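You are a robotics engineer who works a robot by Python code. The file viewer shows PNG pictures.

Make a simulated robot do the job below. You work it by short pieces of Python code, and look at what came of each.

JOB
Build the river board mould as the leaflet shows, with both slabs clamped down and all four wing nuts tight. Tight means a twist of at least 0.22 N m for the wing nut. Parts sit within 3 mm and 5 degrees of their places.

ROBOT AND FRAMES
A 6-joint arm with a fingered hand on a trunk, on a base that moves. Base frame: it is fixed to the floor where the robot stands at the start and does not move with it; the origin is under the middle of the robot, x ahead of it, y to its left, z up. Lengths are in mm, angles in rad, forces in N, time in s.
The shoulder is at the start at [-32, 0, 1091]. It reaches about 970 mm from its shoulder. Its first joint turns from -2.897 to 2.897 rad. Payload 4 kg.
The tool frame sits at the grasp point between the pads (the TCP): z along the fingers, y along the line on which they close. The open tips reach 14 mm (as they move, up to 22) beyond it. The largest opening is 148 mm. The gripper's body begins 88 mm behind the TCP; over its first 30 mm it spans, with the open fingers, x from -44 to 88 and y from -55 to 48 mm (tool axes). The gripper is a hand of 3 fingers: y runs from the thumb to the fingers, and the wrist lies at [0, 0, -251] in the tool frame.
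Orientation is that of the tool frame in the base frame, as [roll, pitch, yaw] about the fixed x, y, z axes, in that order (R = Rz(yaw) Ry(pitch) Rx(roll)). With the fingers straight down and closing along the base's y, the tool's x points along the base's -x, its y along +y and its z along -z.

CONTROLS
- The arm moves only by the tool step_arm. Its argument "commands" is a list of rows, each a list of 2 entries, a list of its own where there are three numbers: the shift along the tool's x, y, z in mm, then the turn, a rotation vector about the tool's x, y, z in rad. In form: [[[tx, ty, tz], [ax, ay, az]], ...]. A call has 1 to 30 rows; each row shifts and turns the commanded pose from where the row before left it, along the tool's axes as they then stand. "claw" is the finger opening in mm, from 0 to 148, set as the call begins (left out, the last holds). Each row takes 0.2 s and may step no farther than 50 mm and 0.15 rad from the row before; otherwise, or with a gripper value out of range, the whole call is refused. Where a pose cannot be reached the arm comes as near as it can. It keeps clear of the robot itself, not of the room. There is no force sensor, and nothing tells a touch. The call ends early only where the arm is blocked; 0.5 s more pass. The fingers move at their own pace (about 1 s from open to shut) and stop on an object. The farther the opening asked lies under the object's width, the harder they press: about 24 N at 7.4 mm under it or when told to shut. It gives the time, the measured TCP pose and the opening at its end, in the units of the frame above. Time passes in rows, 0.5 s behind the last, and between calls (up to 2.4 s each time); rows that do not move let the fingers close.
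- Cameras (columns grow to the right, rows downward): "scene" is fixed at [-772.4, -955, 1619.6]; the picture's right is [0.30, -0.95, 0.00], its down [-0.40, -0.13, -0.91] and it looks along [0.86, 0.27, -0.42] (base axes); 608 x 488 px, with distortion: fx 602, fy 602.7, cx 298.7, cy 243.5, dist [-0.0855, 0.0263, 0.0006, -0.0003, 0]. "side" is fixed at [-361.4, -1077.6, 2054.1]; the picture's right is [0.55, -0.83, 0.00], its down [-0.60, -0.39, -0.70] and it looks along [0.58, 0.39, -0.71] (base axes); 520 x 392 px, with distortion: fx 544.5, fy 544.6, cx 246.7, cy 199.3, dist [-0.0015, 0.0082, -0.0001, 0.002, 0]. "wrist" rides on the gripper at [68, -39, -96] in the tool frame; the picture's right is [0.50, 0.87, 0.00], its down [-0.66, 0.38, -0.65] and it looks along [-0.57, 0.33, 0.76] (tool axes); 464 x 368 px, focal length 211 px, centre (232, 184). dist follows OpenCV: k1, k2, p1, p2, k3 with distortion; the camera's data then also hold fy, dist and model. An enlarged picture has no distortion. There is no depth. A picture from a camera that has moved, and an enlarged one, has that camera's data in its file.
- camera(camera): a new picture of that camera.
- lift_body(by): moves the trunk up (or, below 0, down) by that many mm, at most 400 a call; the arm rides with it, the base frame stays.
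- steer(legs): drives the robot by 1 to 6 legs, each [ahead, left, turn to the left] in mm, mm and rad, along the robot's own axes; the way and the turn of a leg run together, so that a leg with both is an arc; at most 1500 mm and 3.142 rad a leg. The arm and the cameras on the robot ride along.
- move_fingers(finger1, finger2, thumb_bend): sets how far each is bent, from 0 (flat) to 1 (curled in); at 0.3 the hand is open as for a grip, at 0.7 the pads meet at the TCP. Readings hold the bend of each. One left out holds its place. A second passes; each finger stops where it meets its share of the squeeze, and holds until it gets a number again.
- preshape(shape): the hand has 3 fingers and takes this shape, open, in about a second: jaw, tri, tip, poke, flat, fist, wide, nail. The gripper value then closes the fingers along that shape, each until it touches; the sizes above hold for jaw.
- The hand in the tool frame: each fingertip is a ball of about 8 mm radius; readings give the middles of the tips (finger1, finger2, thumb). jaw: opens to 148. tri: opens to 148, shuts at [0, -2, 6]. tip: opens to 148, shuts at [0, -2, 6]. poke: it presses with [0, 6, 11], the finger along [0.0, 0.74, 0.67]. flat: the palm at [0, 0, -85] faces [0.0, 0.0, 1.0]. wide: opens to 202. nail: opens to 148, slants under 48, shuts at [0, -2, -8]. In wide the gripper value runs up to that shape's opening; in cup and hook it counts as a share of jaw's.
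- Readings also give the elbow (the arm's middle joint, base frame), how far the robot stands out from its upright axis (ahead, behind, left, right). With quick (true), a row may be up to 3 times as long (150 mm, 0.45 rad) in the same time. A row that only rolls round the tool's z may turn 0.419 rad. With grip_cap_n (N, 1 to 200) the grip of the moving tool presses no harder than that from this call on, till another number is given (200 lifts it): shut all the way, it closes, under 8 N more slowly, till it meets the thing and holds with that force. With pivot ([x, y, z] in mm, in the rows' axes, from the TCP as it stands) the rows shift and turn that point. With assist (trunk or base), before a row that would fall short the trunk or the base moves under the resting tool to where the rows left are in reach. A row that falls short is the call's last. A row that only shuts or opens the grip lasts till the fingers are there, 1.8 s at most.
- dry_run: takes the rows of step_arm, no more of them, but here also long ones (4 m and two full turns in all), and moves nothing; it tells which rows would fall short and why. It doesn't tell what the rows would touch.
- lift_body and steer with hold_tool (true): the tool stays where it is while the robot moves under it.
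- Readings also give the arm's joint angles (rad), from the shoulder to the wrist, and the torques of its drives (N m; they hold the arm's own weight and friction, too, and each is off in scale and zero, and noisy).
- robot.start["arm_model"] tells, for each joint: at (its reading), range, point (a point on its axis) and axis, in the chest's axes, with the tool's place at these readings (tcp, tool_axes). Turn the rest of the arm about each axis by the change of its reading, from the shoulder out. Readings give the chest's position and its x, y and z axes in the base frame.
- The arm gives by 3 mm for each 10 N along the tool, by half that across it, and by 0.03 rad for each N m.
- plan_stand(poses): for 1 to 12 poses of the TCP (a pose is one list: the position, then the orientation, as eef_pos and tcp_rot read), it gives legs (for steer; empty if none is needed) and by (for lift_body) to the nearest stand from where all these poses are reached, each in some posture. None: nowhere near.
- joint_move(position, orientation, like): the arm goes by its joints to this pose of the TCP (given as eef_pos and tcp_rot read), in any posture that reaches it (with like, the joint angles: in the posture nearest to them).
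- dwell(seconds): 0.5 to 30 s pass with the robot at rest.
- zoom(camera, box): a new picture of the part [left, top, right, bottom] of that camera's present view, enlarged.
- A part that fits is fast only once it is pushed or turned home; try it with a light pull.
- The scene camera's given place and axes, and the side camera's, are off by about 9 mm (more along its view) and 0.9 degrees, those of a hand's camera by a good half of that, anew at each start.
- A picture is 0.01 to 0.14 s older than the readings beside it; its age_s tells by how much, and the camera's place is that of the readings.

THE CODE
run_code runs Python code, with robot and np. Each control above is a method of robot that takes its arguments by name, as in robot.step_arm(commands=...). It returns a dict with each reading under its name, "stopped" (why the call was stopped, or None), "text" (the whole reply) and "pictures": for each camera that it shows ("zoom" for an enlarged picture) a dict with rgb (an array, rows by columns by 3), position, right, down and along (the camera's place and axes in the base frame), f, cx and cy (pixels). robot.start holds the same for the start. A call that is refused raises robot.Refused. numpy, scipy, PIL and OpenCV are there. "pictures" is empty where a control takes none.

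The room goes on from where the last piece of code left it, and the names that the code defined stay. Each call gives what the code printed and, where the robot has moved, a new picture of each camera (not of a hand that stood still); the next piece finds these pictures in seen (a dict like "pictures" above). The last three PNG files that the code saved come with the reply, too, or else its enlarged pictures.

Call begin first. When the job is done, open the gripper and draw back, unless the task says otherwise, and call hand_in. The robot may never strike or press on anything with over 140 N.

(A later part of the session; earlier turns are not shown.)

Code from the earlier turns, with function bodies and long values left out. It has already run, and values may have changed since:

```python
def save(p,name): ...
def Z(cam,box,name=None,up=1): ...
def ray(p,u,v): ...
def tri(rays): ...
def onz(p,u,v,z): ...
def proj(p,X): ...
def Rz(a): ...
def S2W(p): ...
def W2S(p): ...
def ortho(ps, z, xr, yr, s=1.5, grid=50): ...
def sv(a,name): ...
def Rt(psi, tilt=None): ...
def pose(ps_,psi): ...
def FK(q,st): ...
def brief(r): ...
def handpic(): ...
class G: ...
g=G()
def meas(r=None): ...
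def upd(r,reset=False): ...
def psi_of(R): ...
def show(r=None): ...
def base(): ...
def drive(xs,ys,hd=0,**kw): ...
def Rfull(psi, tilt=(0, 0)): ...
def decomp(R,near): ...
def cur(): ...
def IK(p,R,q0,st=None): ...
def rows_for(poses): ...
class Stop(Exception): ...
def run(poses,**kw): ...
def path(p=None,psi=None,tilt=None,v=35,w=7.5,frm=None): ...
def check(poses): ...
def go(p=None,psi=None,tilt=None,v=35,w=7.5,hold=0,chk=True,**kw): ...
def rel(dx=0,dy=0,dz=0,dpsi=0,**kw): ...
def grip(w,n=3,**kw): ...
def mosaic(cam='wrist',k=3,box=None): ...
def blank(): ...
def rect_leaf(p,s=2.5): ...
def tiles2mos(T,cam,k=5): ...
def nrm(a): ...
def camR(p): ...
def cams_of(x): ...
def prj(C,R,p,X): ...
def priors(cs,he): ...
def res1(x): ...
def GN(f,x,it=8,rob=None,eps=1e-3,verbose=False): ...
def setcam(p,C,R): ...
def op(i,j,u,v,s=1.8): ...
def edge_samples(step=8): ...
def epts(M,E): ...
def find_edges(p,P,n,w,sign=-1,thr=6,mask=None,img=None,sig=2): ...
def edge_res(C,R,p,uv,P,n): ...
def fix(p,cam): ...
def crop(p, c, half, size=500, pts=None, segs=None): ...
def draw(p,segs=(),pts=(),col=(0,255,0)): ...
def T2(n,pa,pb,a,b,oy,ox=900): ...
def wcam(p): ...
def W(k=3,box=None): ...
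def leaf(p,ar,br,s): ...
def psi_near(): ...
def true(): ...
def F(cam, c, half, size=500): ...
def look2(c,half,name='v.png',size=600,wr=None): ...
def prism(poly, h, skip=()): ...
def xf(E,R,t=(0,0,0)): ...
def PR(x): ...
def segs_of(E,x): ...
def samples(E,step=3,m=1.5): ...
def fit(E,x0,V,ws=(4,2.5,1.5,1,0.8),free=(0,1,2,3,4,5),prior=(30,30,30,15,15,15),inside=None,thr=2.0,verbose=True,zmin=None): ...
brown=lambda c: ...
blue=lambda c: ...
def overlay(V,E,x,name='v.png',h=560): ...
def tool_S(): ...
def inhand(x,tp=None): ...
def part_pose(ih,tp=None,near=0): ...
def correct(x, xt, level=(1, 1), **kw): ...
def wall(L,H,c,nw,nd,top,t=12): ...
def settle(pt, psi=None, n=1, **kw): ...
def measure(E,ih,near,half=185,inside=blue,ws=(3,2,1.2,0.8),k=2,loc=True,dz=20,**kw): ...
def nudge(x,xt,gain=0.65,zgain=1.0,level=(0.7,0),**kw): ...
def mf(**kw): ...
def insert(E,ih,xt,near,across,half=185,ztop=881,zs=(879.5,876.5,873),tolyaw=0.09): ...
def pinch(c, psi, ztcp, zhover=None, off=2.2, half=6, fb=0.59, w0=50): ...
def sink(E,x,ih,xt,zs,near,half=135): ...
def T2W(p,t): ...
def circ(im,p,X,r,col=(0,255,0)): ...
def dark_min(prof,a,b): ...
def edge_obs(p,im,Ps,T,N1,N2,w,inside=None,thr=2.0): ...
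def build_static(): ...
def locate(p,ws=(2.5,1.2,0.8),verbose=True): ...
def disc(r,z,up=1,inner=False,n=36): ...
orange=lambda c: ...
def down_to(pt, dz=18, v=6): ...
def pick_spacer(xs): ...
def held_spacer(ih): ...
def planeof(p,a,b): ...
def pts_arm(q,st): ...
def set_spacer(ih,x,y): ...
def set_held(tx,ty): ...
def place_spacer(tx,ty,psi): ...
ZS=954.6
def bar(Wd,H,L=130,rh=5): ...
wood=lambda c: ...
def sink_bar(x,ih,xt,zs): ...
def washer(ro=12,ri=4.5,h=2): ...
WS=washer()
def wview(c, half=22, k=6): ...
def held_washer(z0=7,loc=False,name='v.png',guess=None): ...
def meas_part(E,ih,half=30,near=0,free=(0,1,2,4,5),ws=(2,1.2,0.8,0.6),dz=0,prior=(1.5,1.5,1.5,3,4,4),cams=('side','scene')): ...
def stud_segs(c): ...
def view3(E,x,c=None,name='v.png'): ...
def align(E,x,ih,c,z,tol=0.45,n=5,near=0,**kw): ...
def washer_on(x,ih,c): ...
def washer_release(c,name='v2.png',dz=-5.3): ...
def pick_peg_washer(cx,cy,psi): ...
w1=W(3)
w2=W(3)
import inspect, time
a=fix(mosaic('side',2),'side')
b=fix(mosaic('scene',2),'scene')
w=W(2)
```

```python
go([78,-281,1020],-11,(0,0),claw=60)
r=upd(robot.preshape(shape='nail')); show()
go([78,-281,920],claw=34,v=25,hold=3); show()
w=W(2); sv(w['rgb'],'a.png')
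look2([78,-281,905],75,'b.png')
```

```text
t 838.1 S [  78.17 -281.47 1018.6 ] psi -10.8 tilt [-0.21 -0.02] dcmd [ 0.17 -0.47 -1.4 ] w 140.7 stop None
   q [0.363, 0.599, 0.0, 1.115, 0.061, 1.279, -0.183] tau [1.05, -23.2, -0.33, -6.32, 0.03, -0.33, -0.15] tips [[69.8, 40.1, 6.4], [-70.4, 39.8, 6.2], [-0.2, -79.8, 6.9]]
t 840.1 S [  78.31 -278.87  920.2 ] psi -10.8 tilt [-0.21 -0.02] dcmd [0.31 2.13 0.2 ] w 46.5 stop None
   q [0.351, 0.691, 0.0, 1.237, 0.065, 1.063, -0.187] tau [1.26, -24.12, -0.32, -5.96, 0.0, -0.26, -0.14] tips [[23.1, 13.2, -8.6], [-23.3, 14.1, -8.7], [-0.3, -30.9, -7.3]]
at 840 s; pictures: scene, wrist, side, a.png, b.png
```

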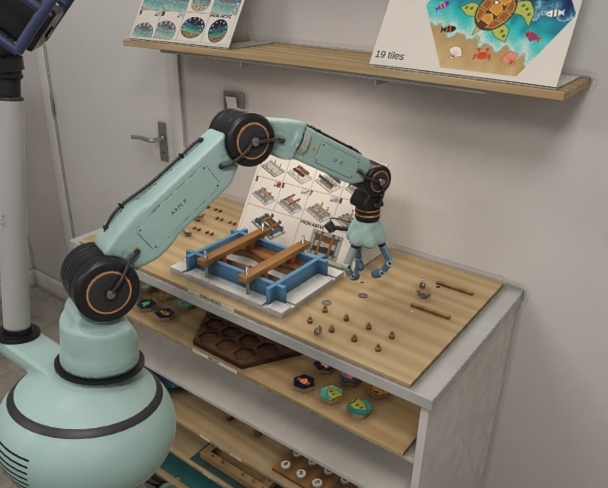

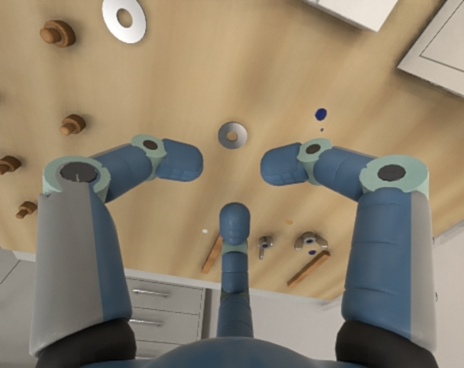

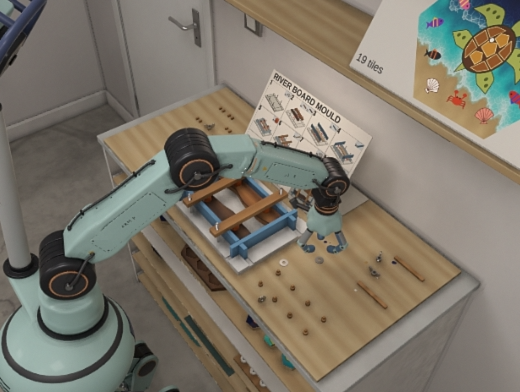

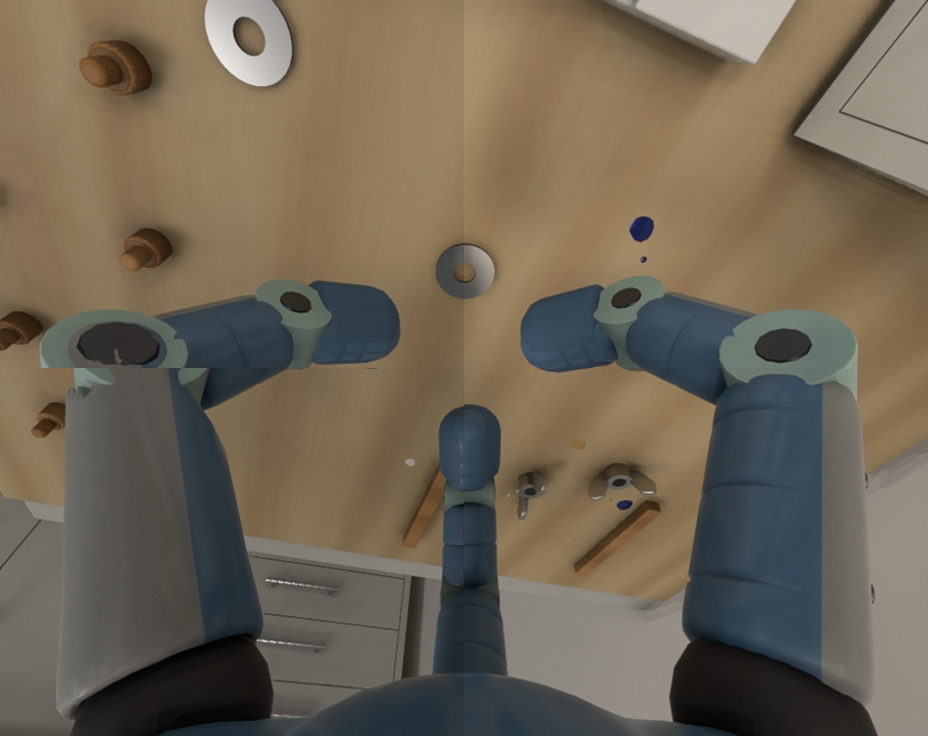

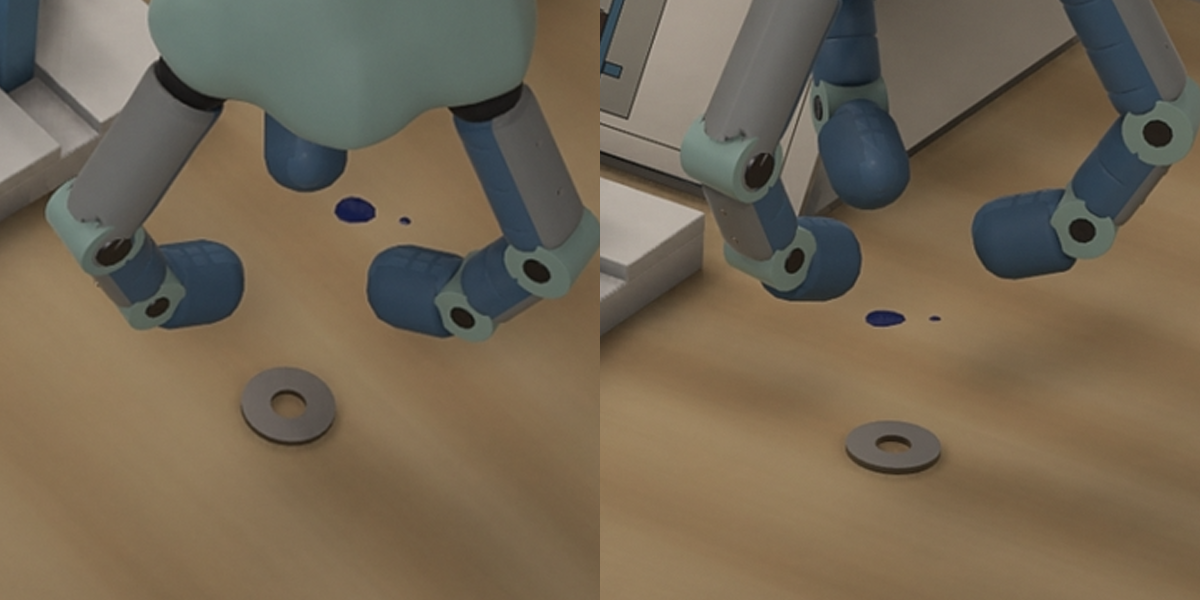

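```python
upd(robot.dwell(seconds=1.0)); show(); print(g.st['bend'])
V=[wview([78,-281,862],25)]+[F(k,[78,-281,862],25,400) for k in('side','scene')]
x=fit(WS,[78,-281,861.5,0,0,0],V,ws=(3,2,1.2,0.8),free=(0,1,2))
sv(np.hstack([draw(p,segs_of(WS,x)) for p in [crop(V[0],x[:3],25,400)]+V[1:]]),'a.png')
xw3=x.copy()
print(true())
```

```text
t 841.4 S [  78.31 -278.87  920.3 ] psi -10.8 tilt [-0.21 -0.02] dcmd [0.31 2.13 0.3 ] w 34.5 stop None
   q [0.351, 0.691, 0.0, 1.237, 0.065, 1.063, -0.187] tau [1.23, -23.98, -0.35, -5.84, 0.01, -0.29, -0.13] tips [[21.3, 12.0, -8.0], [-21.9, 12.2, -8.4], [0.1, -24.7, -7.5]]
[0.66, 0.65, 0.54]
fit [  78.44 -280.99  861.23    0.      0.      0.  ] n [74, 76, 76] med 0.40 inl 0.97
(array([  79.01, -278.36,  920.32]), np.float64(-10.882236423041292), array([-0.18,  0.03]))
at 841 s; pictures: scene, wrist, side, a.png
```

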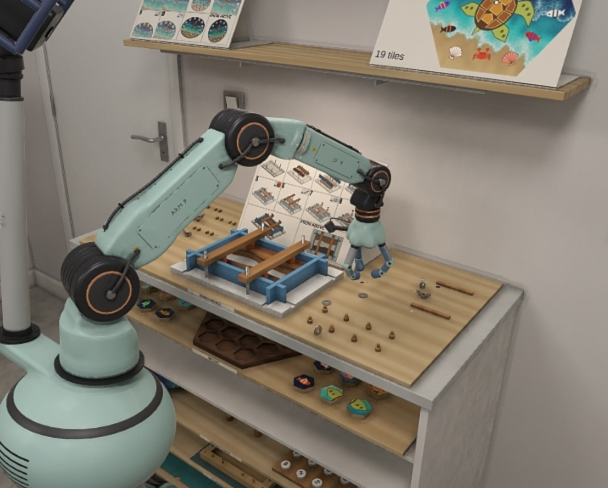

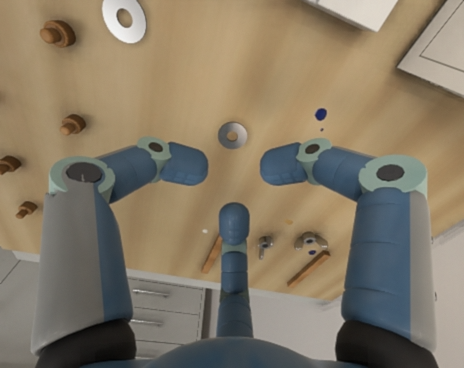

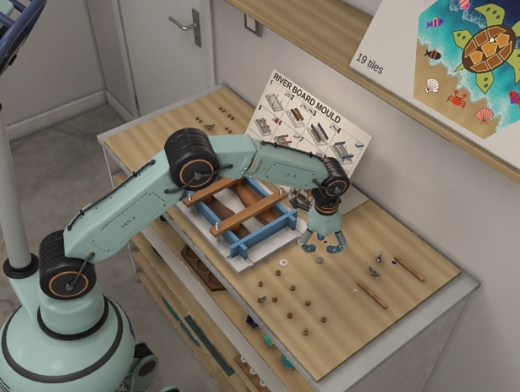

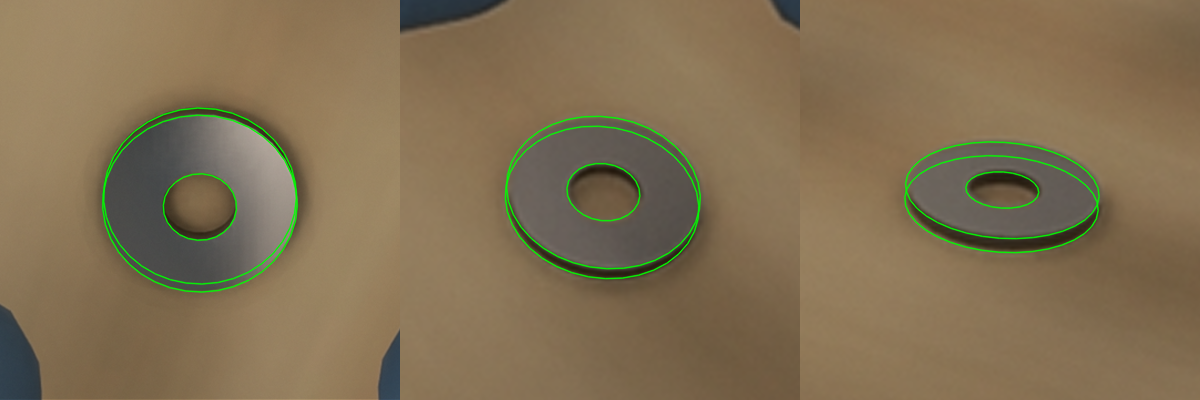

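```python
go([78.4,-281,885],v=12,hold=1)
p=down_to([78.4,-281,868],dz=12,v=4)
def rd():
    s=g.st; print('z cmd %.1f meas %.1f'%(cur()[0][2],s['eef_pos'][2]),'tau',s['joint torques'][1:6:2],'tips',s['fingertips'],'w',s['width'])
w=wview([78.4,-281,862],25); x=fit(WS,xw3,[w],ws=(2,1.2,0.8),free=(0,1,2)); print('tcp',W2S(w['tp']),'offset',x[:3]-W2S(w['tp']))
rd()
look2([78,-281,870],45,'b.png',wr=[150,90,314,250])
```

```text
down [  78.1  -279.57  867.59] err [-0.3   1.43 -0.41]
fit [  78.37 -281.25  861.98    0.      0.      0.  ] n [74] med 0.13 inl 0.96
tcp [  78.1  -279.57  867.59] offset [ 0.28 -1.68 -5.61]
z cmd 868.3 meas 867.2 tau [-24.69, -5.41, -0.39] tips [[21.3, 12.0, -8.0], [-21.9, 12.2, -8.4], [0.1, -24.7, -7.5]] w 34.5
at 844 s; pictures: scene, wrist, side, b.png
```

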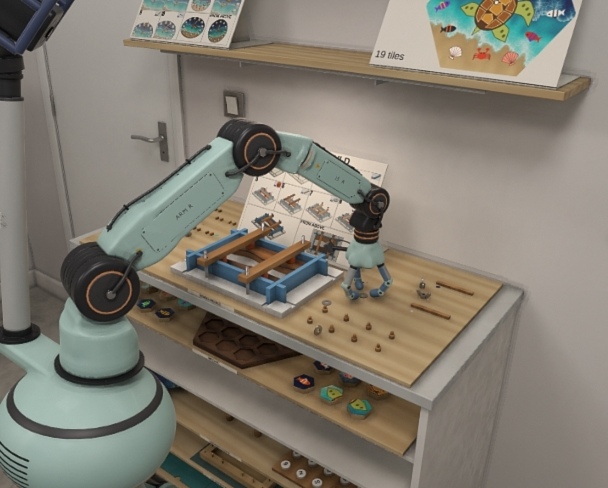

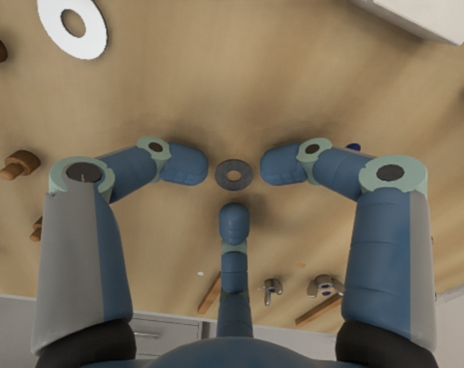

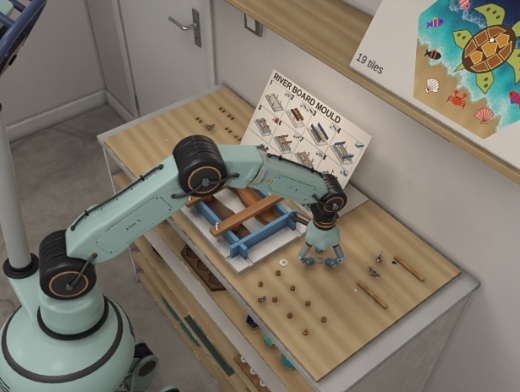

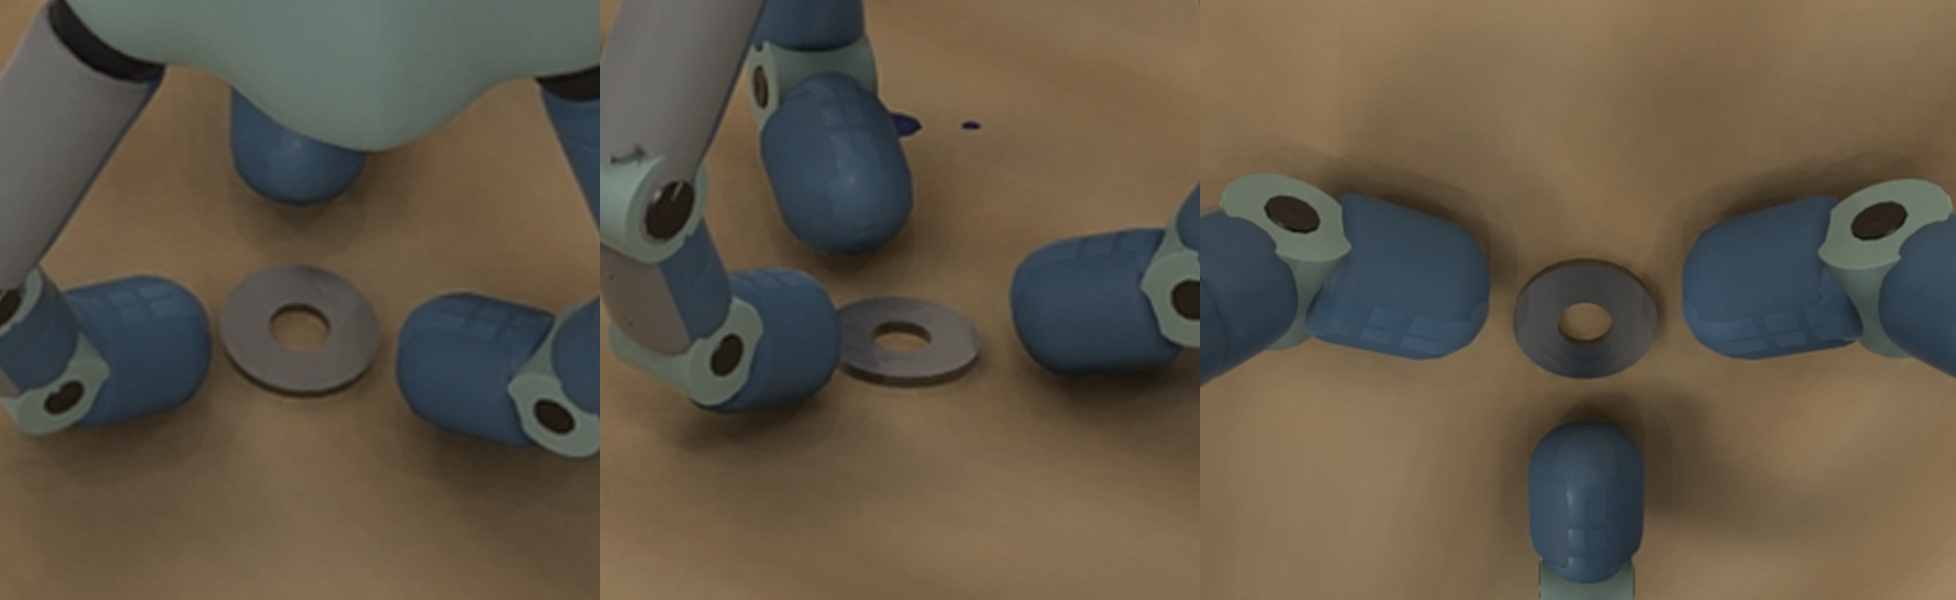

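```python
def hgt(xw):
    w=wview(xw[:3],25); x=fit(WS,xw,[w],ws=(2,1.2,0.8),free=(0,1,2),verbose=False); o=x[:3]-W2S(w['tp']); return o
rel(0.2,-1.1,-1,hold=1); print(hgt(xw3)); rd()
for k in range(5):
    rel(dz=-1,hold=1); print(hgt(xw3)); rd()
look2([78,-281,870],45,'b.png',wr=[150,90,314,250])
```

```text
[ 0.03  0.11 -4.94]
z cmd 867.3 meas 867.1 tau [-24.27, -5.35, -0.39] tips [[21.3, 12.0, -8.0], [-21.9, 12.2, -8.4], [0.1, -24.7, -7.5]] w 34.5
[ 0.11  0.05 -4.9 ]
z cmd 866.3 meas 867.1 tau [-24.41, -5.56, -0.3] tips [[21.3, 12.0, -8.0], [-21.9, 12.2, -8.4], [0.1, -24.7, -7.5]] w 34.5
[ 0.08  0.06 -3.89]
z cmd 865.3 meas 864.9 tau [-24.53, -5.43, -0.31] tips [[21.3, 12.0, -8.0], [-21.9, 12.2, -8.4], [0.1, -24.7, -7.5]] w 34.5
[ 0.14  0.09 -2.38]
z cmd 864.3 meas 864.9 tau [-24.13, -5.56, -0.35] tips [[21.3, 12.0, -8.0], [-21.9, 12.2, -8.4], [0.1, -24.7, -7.5]] w 34.5
[ 0.88 -0.79 -1.21]
z cmd 863.3 meas 862.9 tau [-24.66, -5.63, -0.27] tips [[21.3, 12.0, -8.0], [-21.9, 12.2, -8.4], [0.1, -24.7, -7.5]] w 34.5
[ 0.85 -0.7  -0.33]
z cmd 862.3 meas 861.9 tau [-24.32, -5.3, -0.39] tips [[21.3, 12.0, -8.0], [-21.9, 12.2, -8.4], [0.1, -24.7, -7.5]] w 34.5
at 847 s; pictures: scene, wrist, side, b.png
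```

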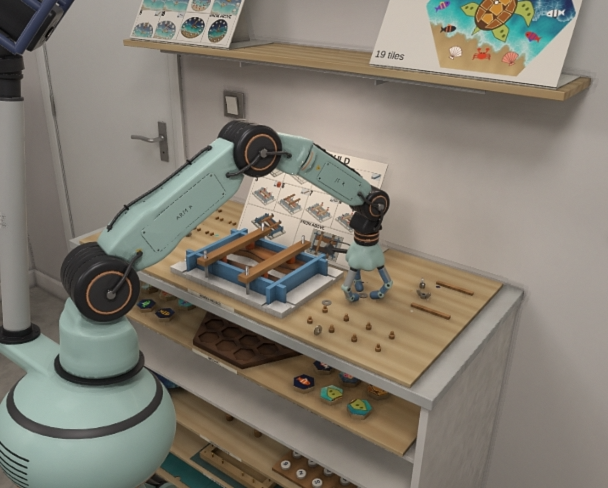

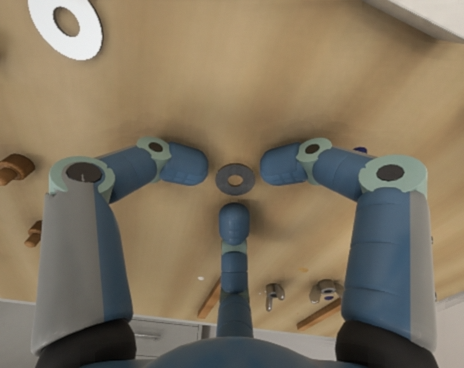

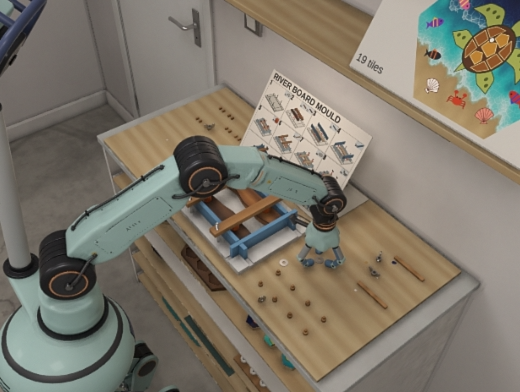

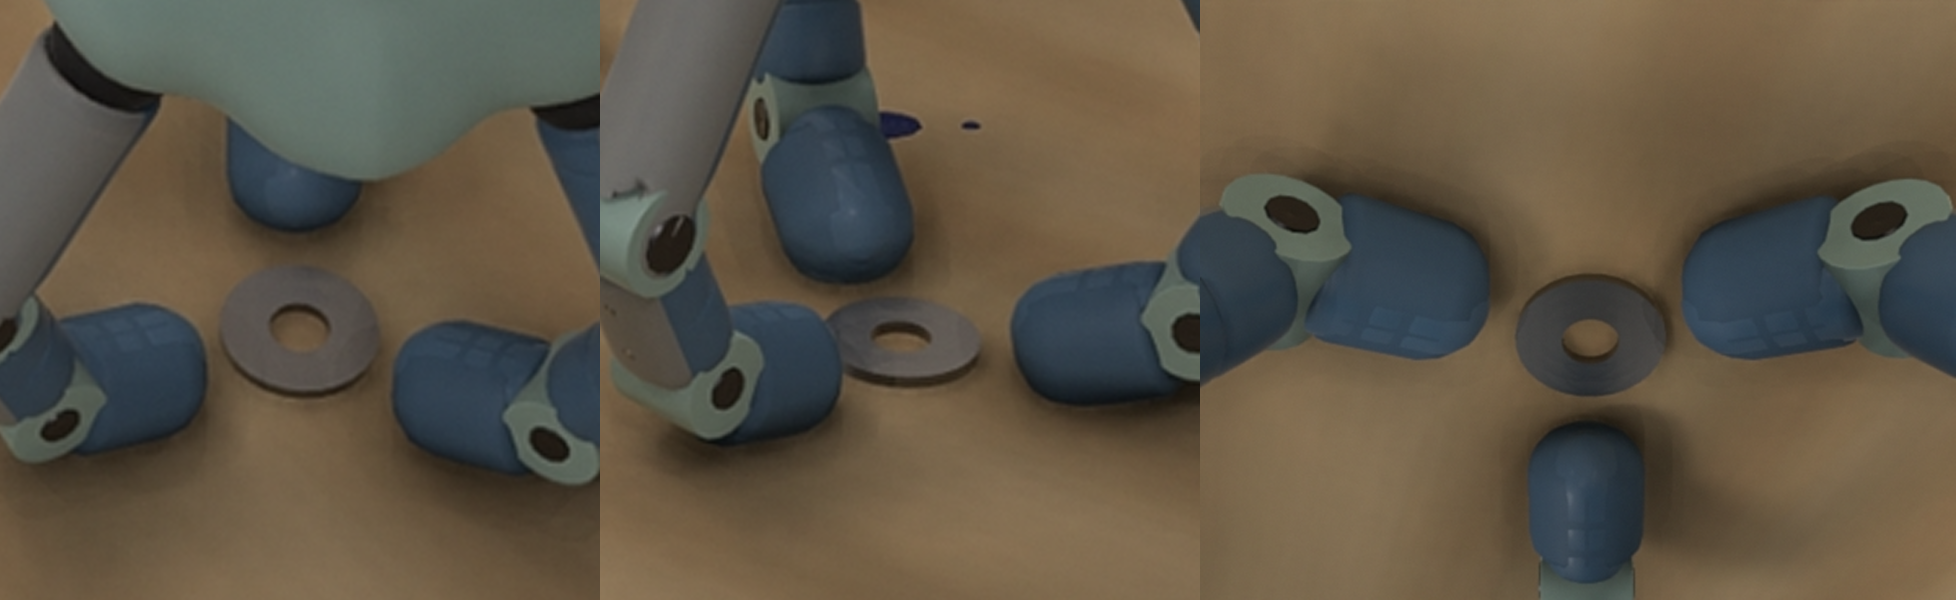

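```python
for k in range(3):
    rel(dz=-0.8,hold=1); print(hgt(xw3)); rd()
```

```text
[ 0.77 -0.69 -0.  ]
z cmd 861.5 meas 861.7 tau [-23.62, -4.54, -0.29] tips [[21.3, 12.0, -8.0], [-21.9, 12.2, -8.4], [0.1, -24.7, -7.5]] w 34.5
[ 0.76 -0.65  0.12]
z cmd 860.7 meas 861.6 tau [-22.47, -4.7, -0.2] tips [[21.3, 12.0, -8.0], [-21.9, 12.2, -8.4], [0.1, -24.7, -7.5]] w 34.4
[ 0.76 -0.41  0.52]
z cmd 859.9 meas 860.7 tau [-21.63, -4.08, -0.16] tips [[21.9, 11.9, -7.9], [-20.6, 11.5, -7.7], [0.1, -24.7, -7.5]] w 34.6
at 849 s; pictures: scene, wrist, side, 2192_zoom.png, 2194_zoom.png, 2196_zoom.png
```

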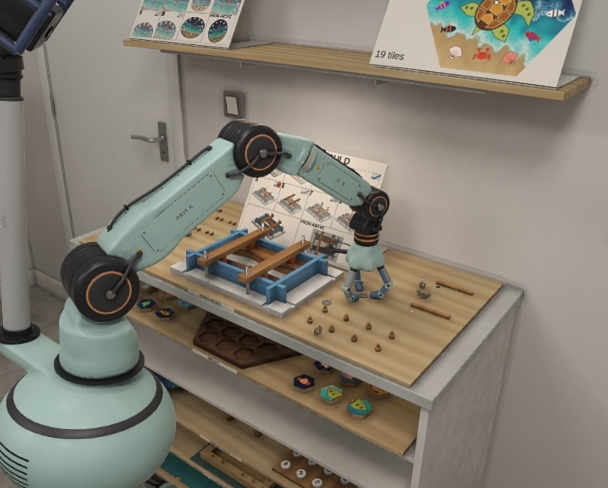

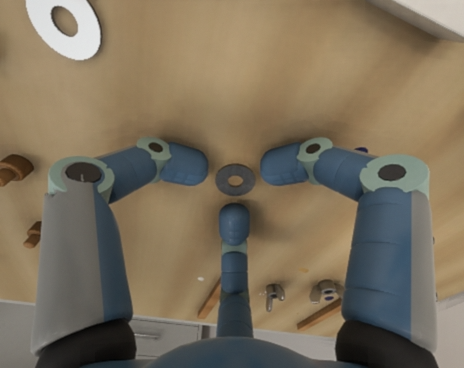

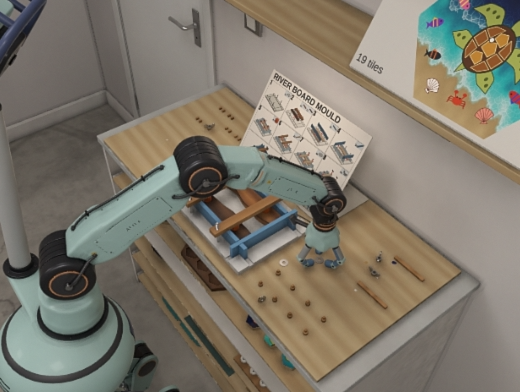

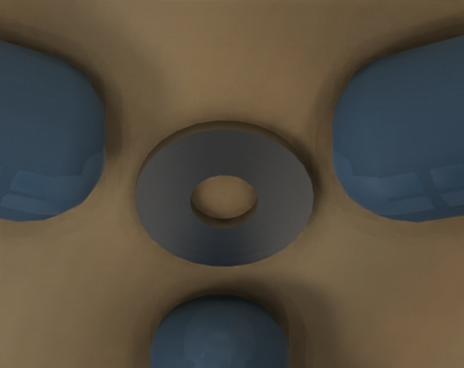

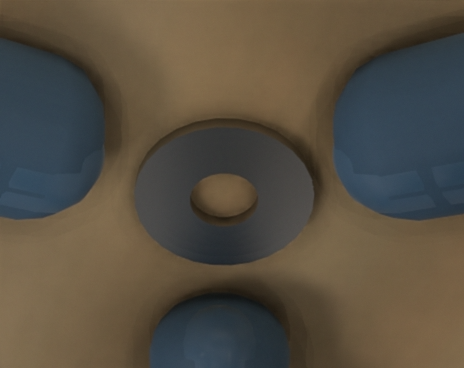

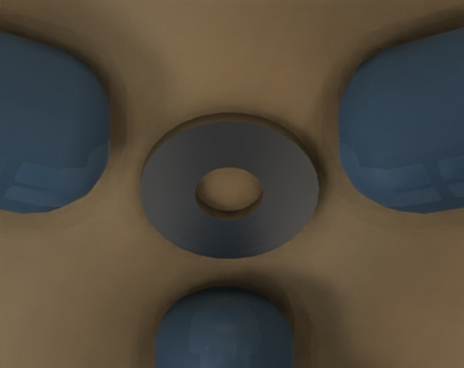

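```python
grip(0,6,grip_cap_n=5); rd(); print(g.st['bend'])
print(hgt(xw3))
look2([78,-281,868],35,'b.png',wr=[190,140,274,220])
```

```text
z cmd 859.9 meas 860.4 tau [-21.48, -3.89, 0.03] tips [[13.9, 7.8, -7.3], [-13.8, 8.5, -7.9], [-0.6, -18.4, -9.0]] w 18.7
[0.71, 0.71, 0.58]
[-1.27  0.16  0.83]
at 850 s; pictures: scene, wrist, side, b.png
```

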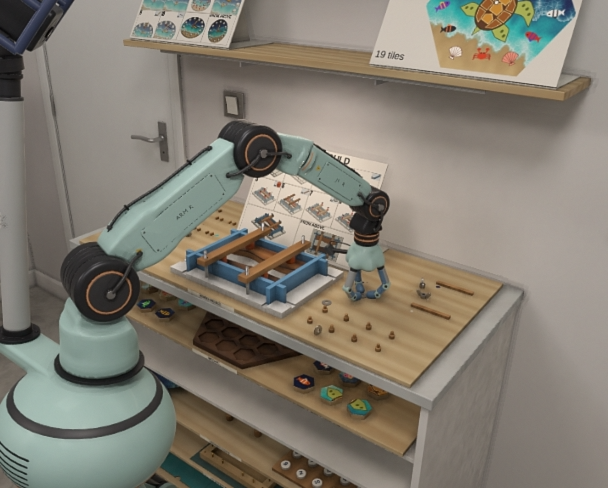

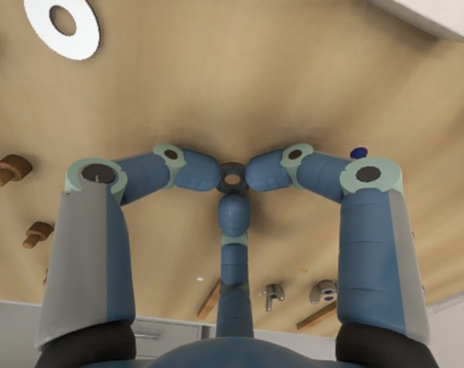

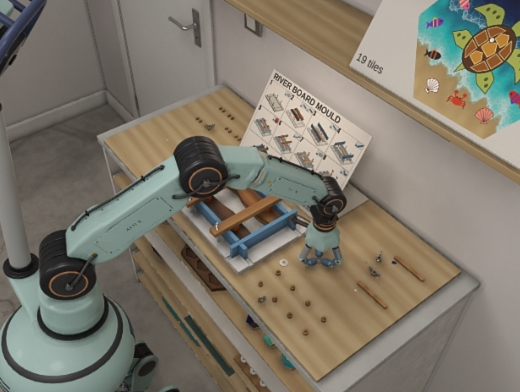

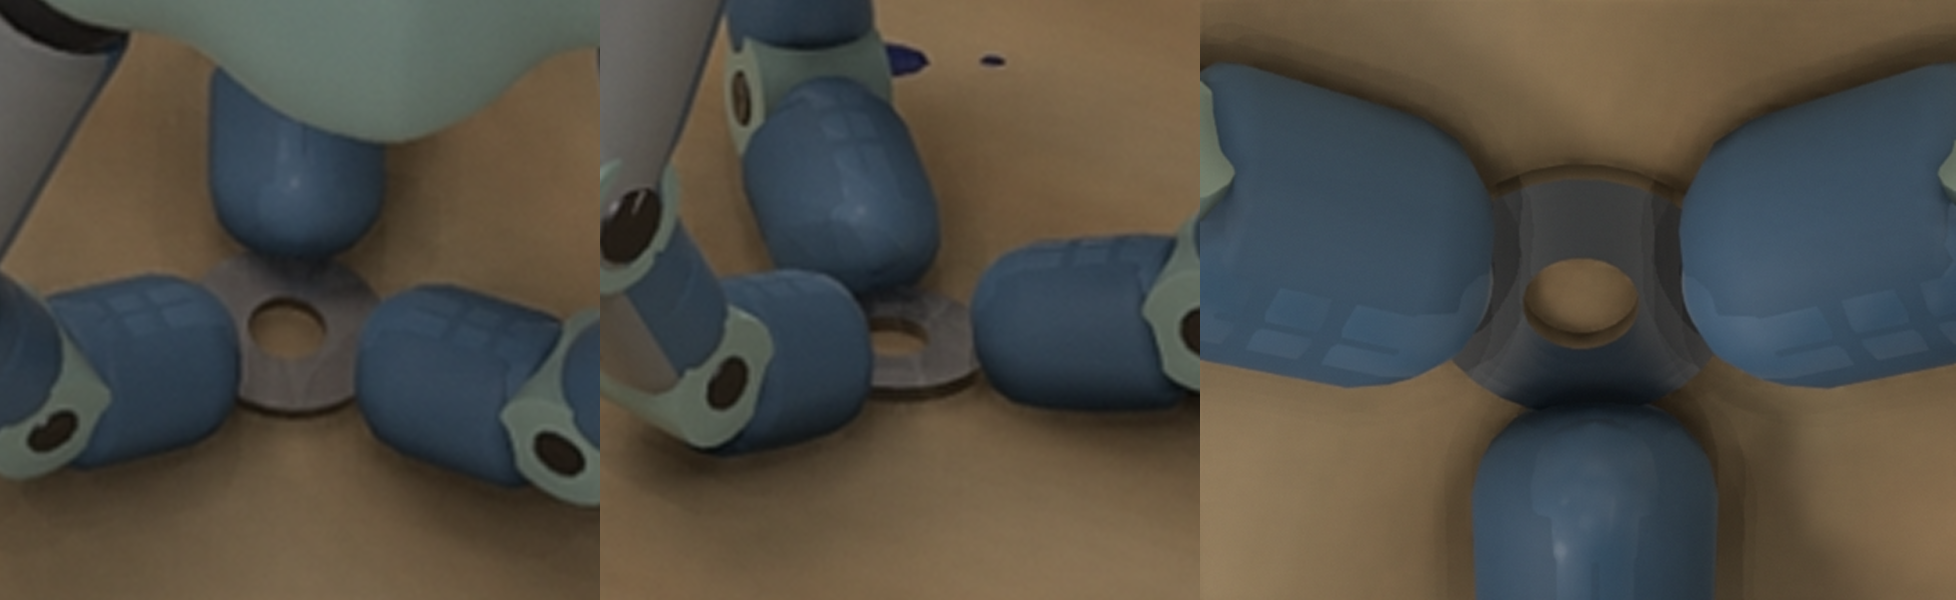

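```python
rel(dz=24,v=8,hold=2); rd(); print(g.st['bend'])
look2([78,-281,882],40,'b.png',wr=[190,140,274,220])
```

```text
z cmd 883.9 meas 882.9 tau [-23.76, -5.93, -0.22] tips [[13.9, 7.8, -7.3], [-13.8, 8.5, -7.9], [-0.6, -18.4, -9.0]] w 18.4
[0.71, 0.71, 0.58]
at 851 s; pictures: scene, wrist, side, b.png
```

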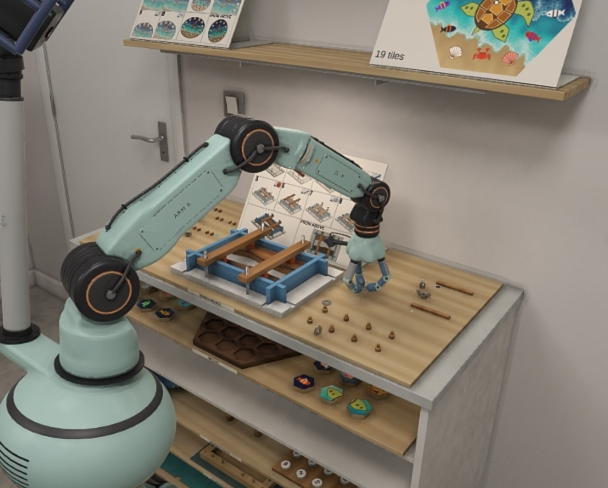

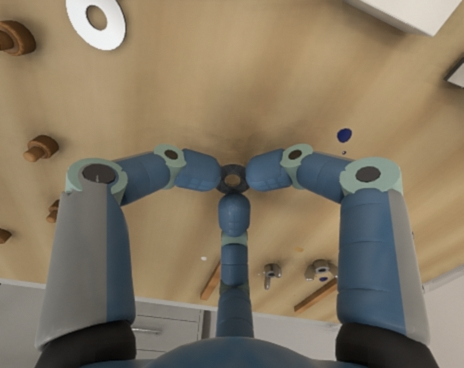

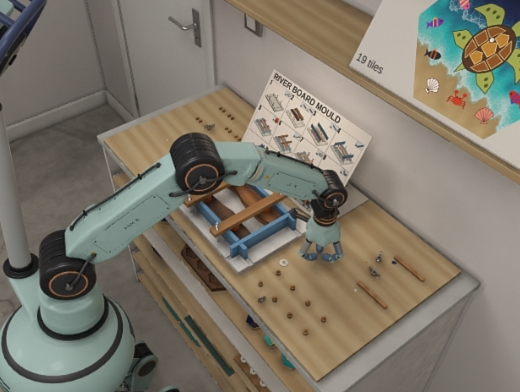

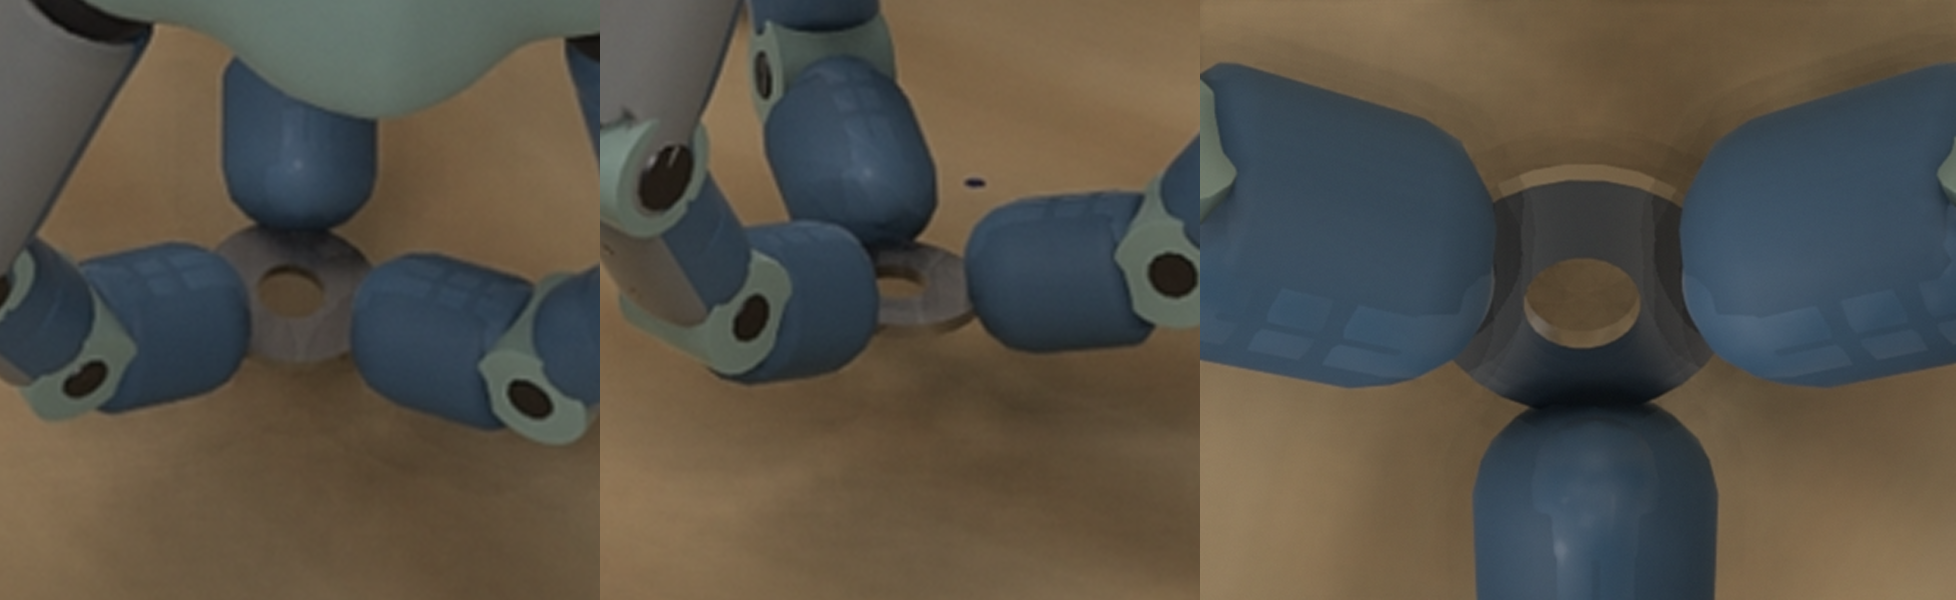

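```python
ih=held_washer(z0=-0.5,name=None)
go([None,None,985],v=15)
cS={'BR':np.array([112.,-70]),'FR':np.array([-112.,-70]),'FL':np.array([-112.,70]),'BL':np.array([112.,70])}
c=cS['BR']
go([c[0]+1.2,c[1],985],v=20,hold=1)
down_to([c[0]+1.2,c[1],ZS+6],dz=12,v=4)
x,ih=meas_part(WS,ih); print(ih[0]); view3(WS,x,c); rd()
```

```text
fit [  75.89 -280.72  884.27    0.      0.67    1.21] n [51] med 0.30 inl 0.92
in hand [ 0.25 -1.41 -1.19]
down [112.06 -69.65 959.55] err [-1.14  0.35 -1.05]
fit [110.04 -69.67 960.25  -0.06   0.13   0.2 ] n [55, 48, 50] med 0.24 inl 0.89
[-0.09 -1.49 -0.71]
z cmd 960.7 meas 959.1 tau [-24.07, -5.96, -0.36] tips [[13.9, 7.8, -7.3], [-13.8, 8.5, -7.9], [0.1, -17.5, -7.6]] w 18.3
at 858 s; pictures: scene, wrist, side, v.png
```

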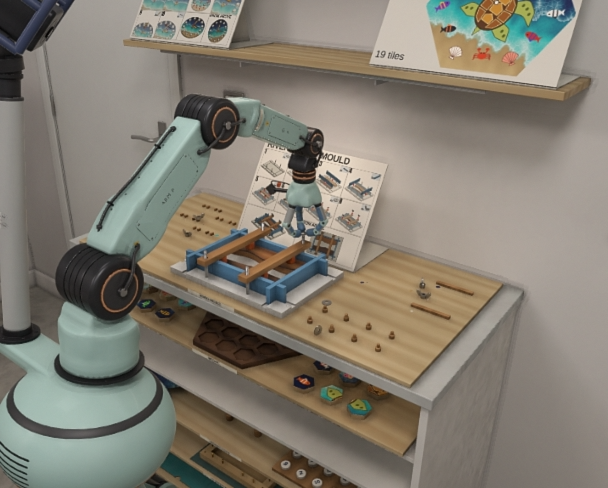

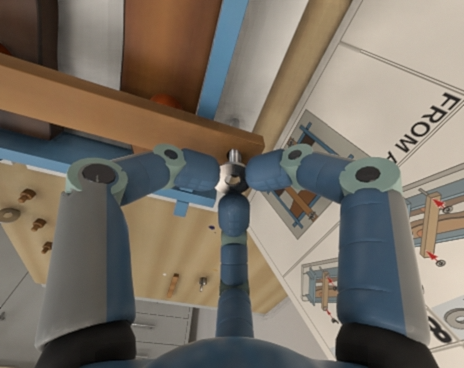

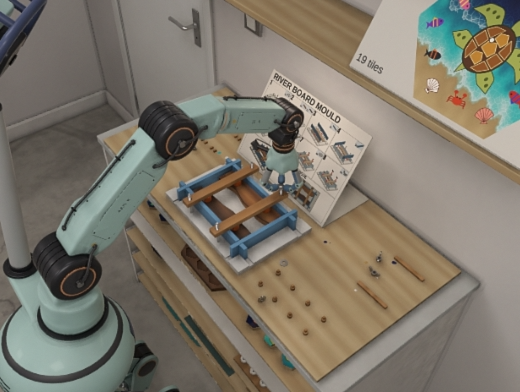

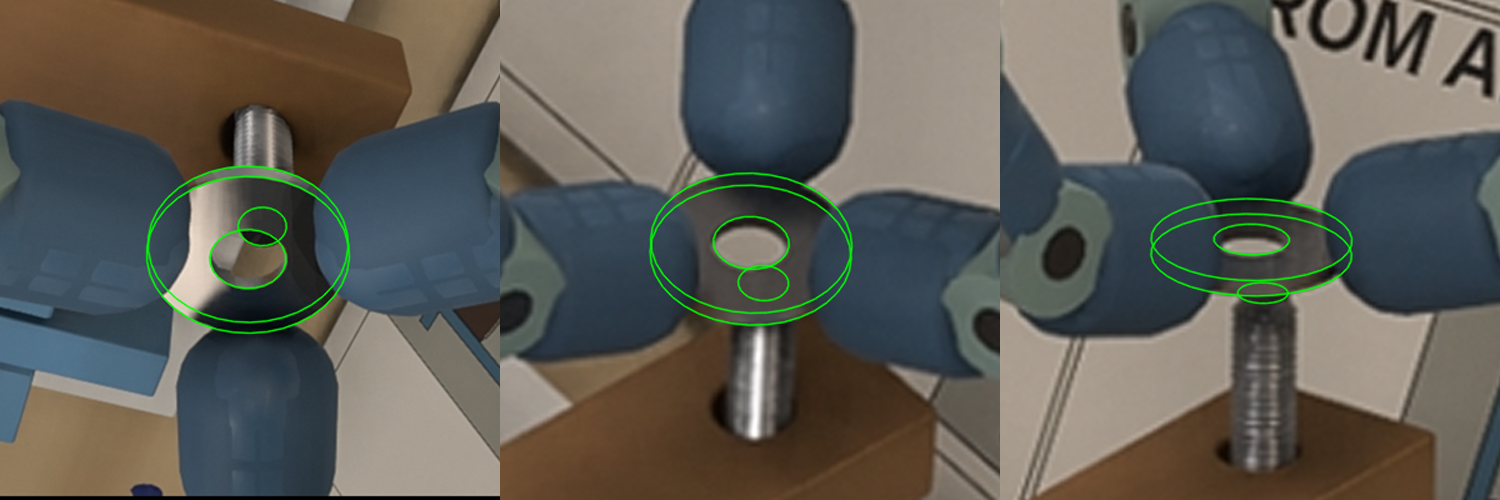

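```python
x,ih,ok=washer_on(x,ih,c); print(ok); rd()
```

```text
fit [111.72 -69.7  957.87  -0.09   0.3    0.27] n [56, 45, 46] med 0.25 inl 0.96
fit [111.61 -69.69 950.87  -0.1    0.32   0.83] n [54, 49, 48] med 0.30 inl 0.90
in hand [ 0.45 -1.74 -1.43] was -0.7708258095121067
True
z cmd 951.7 meas 949.8 tau [-23.62, -5.89, -0.39] tips [[13.9, 7.8, -7.3], [-13.8, 8.5, -7.9], [0.1, -17.5, -7.6]] w 18.3
at 860 s; pictures: scene, wrist, side, v.png
```

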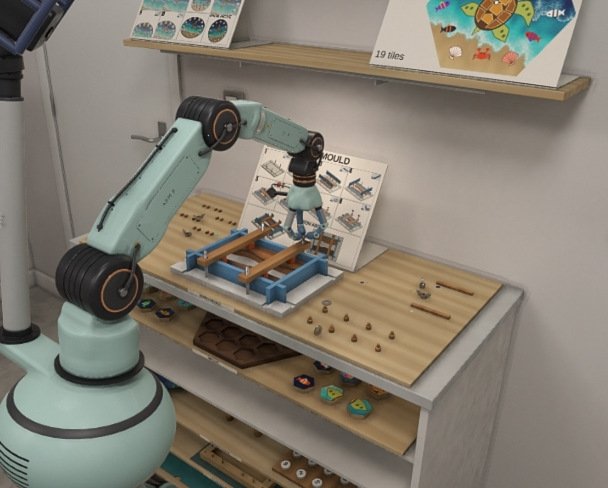

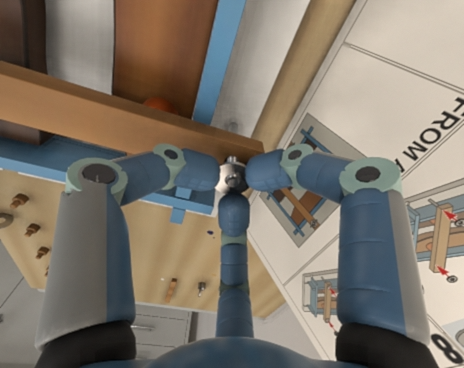

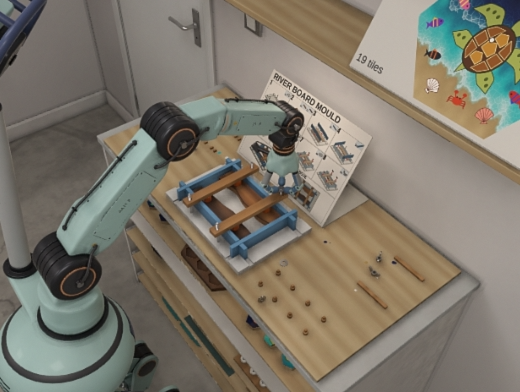

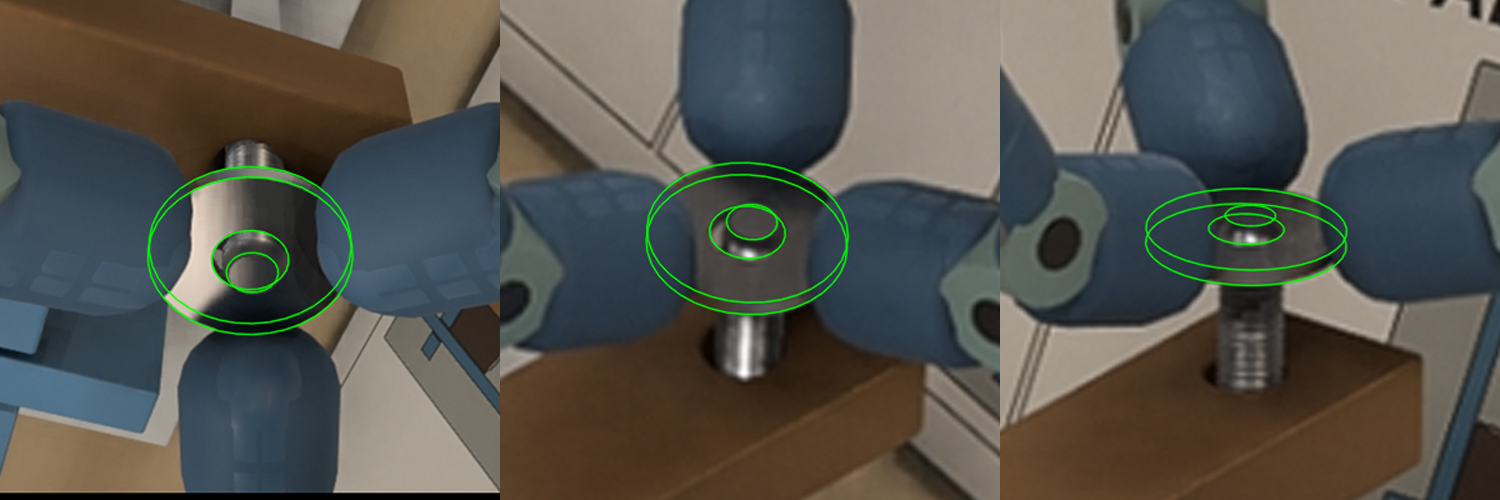

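```python
def slide_down(x,ih,c,zend=935.2,step=2.5):
    for k in range(12):
        if x[2]<zend+0.6: break
        e=c-x[:2]; d=max(-step,zend-x[2]); z0=x[2]
        rel(0.5*e[0],0.5*e[1],d,v=1.5,hold=1); x,ih=meas_part(WS,ih); s=g.st; print('   ih',ih[0],'dz cmd-true %.1f'%(cur()[0][2]-g.tp[0][2]),'tau',s['joint torques'][1:6:2],'w',s['width'])
        if cur()[0][2]-g.tp[0][2]<-1.3 or abs(x[4:]).max()>6 or s['width']<16: print('HALT'); break
    view3(WS,x,c); return x,ih
x,ih=slide_down(x,ih,c,zend=943)
```

```text
fit [111.63 -69.78 949.25  -0.05   0.54   0.07] n [51, 46, 48] med 0.30 inl 0.88
   ih [ 0.21 -1.62 -1.11] dz cmd-true 1.0 tau [-23.39, -5.8, -0.36] w 18.3
fit [111.7  -69.5  946.81  -0.07  -0.08   0.79] n [53, 46, 49] med 0.33 inl 0.82
   ih [ 0.05 -1.51 -0.89] dz cmd-true 0.8 tau [-23.52, -5.86, -0.37] w 18.3
fit [112.2  -70.27 943.89  -0.03  -0.26  -0.12] n [57, 46, 47] med 0.26 inl 0.88
   ih [-0.45 -1.23 -0.16] dz cmd-true 0.4 tau [-24.14, -5.71, -0.35] w 18.3
fit [112.06 -70.09 943.35  -0.05   0.73   0.51] n [56, 49, 51] med 0.27 inl 0.88
   ih [ 0.21 -1.62 -1.  ] dz cmd-true 0.9 tau [-23.71, -5.86, -0.36] w 18.3
at 862 s; pictures: scene, wrist, side, v.png
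```

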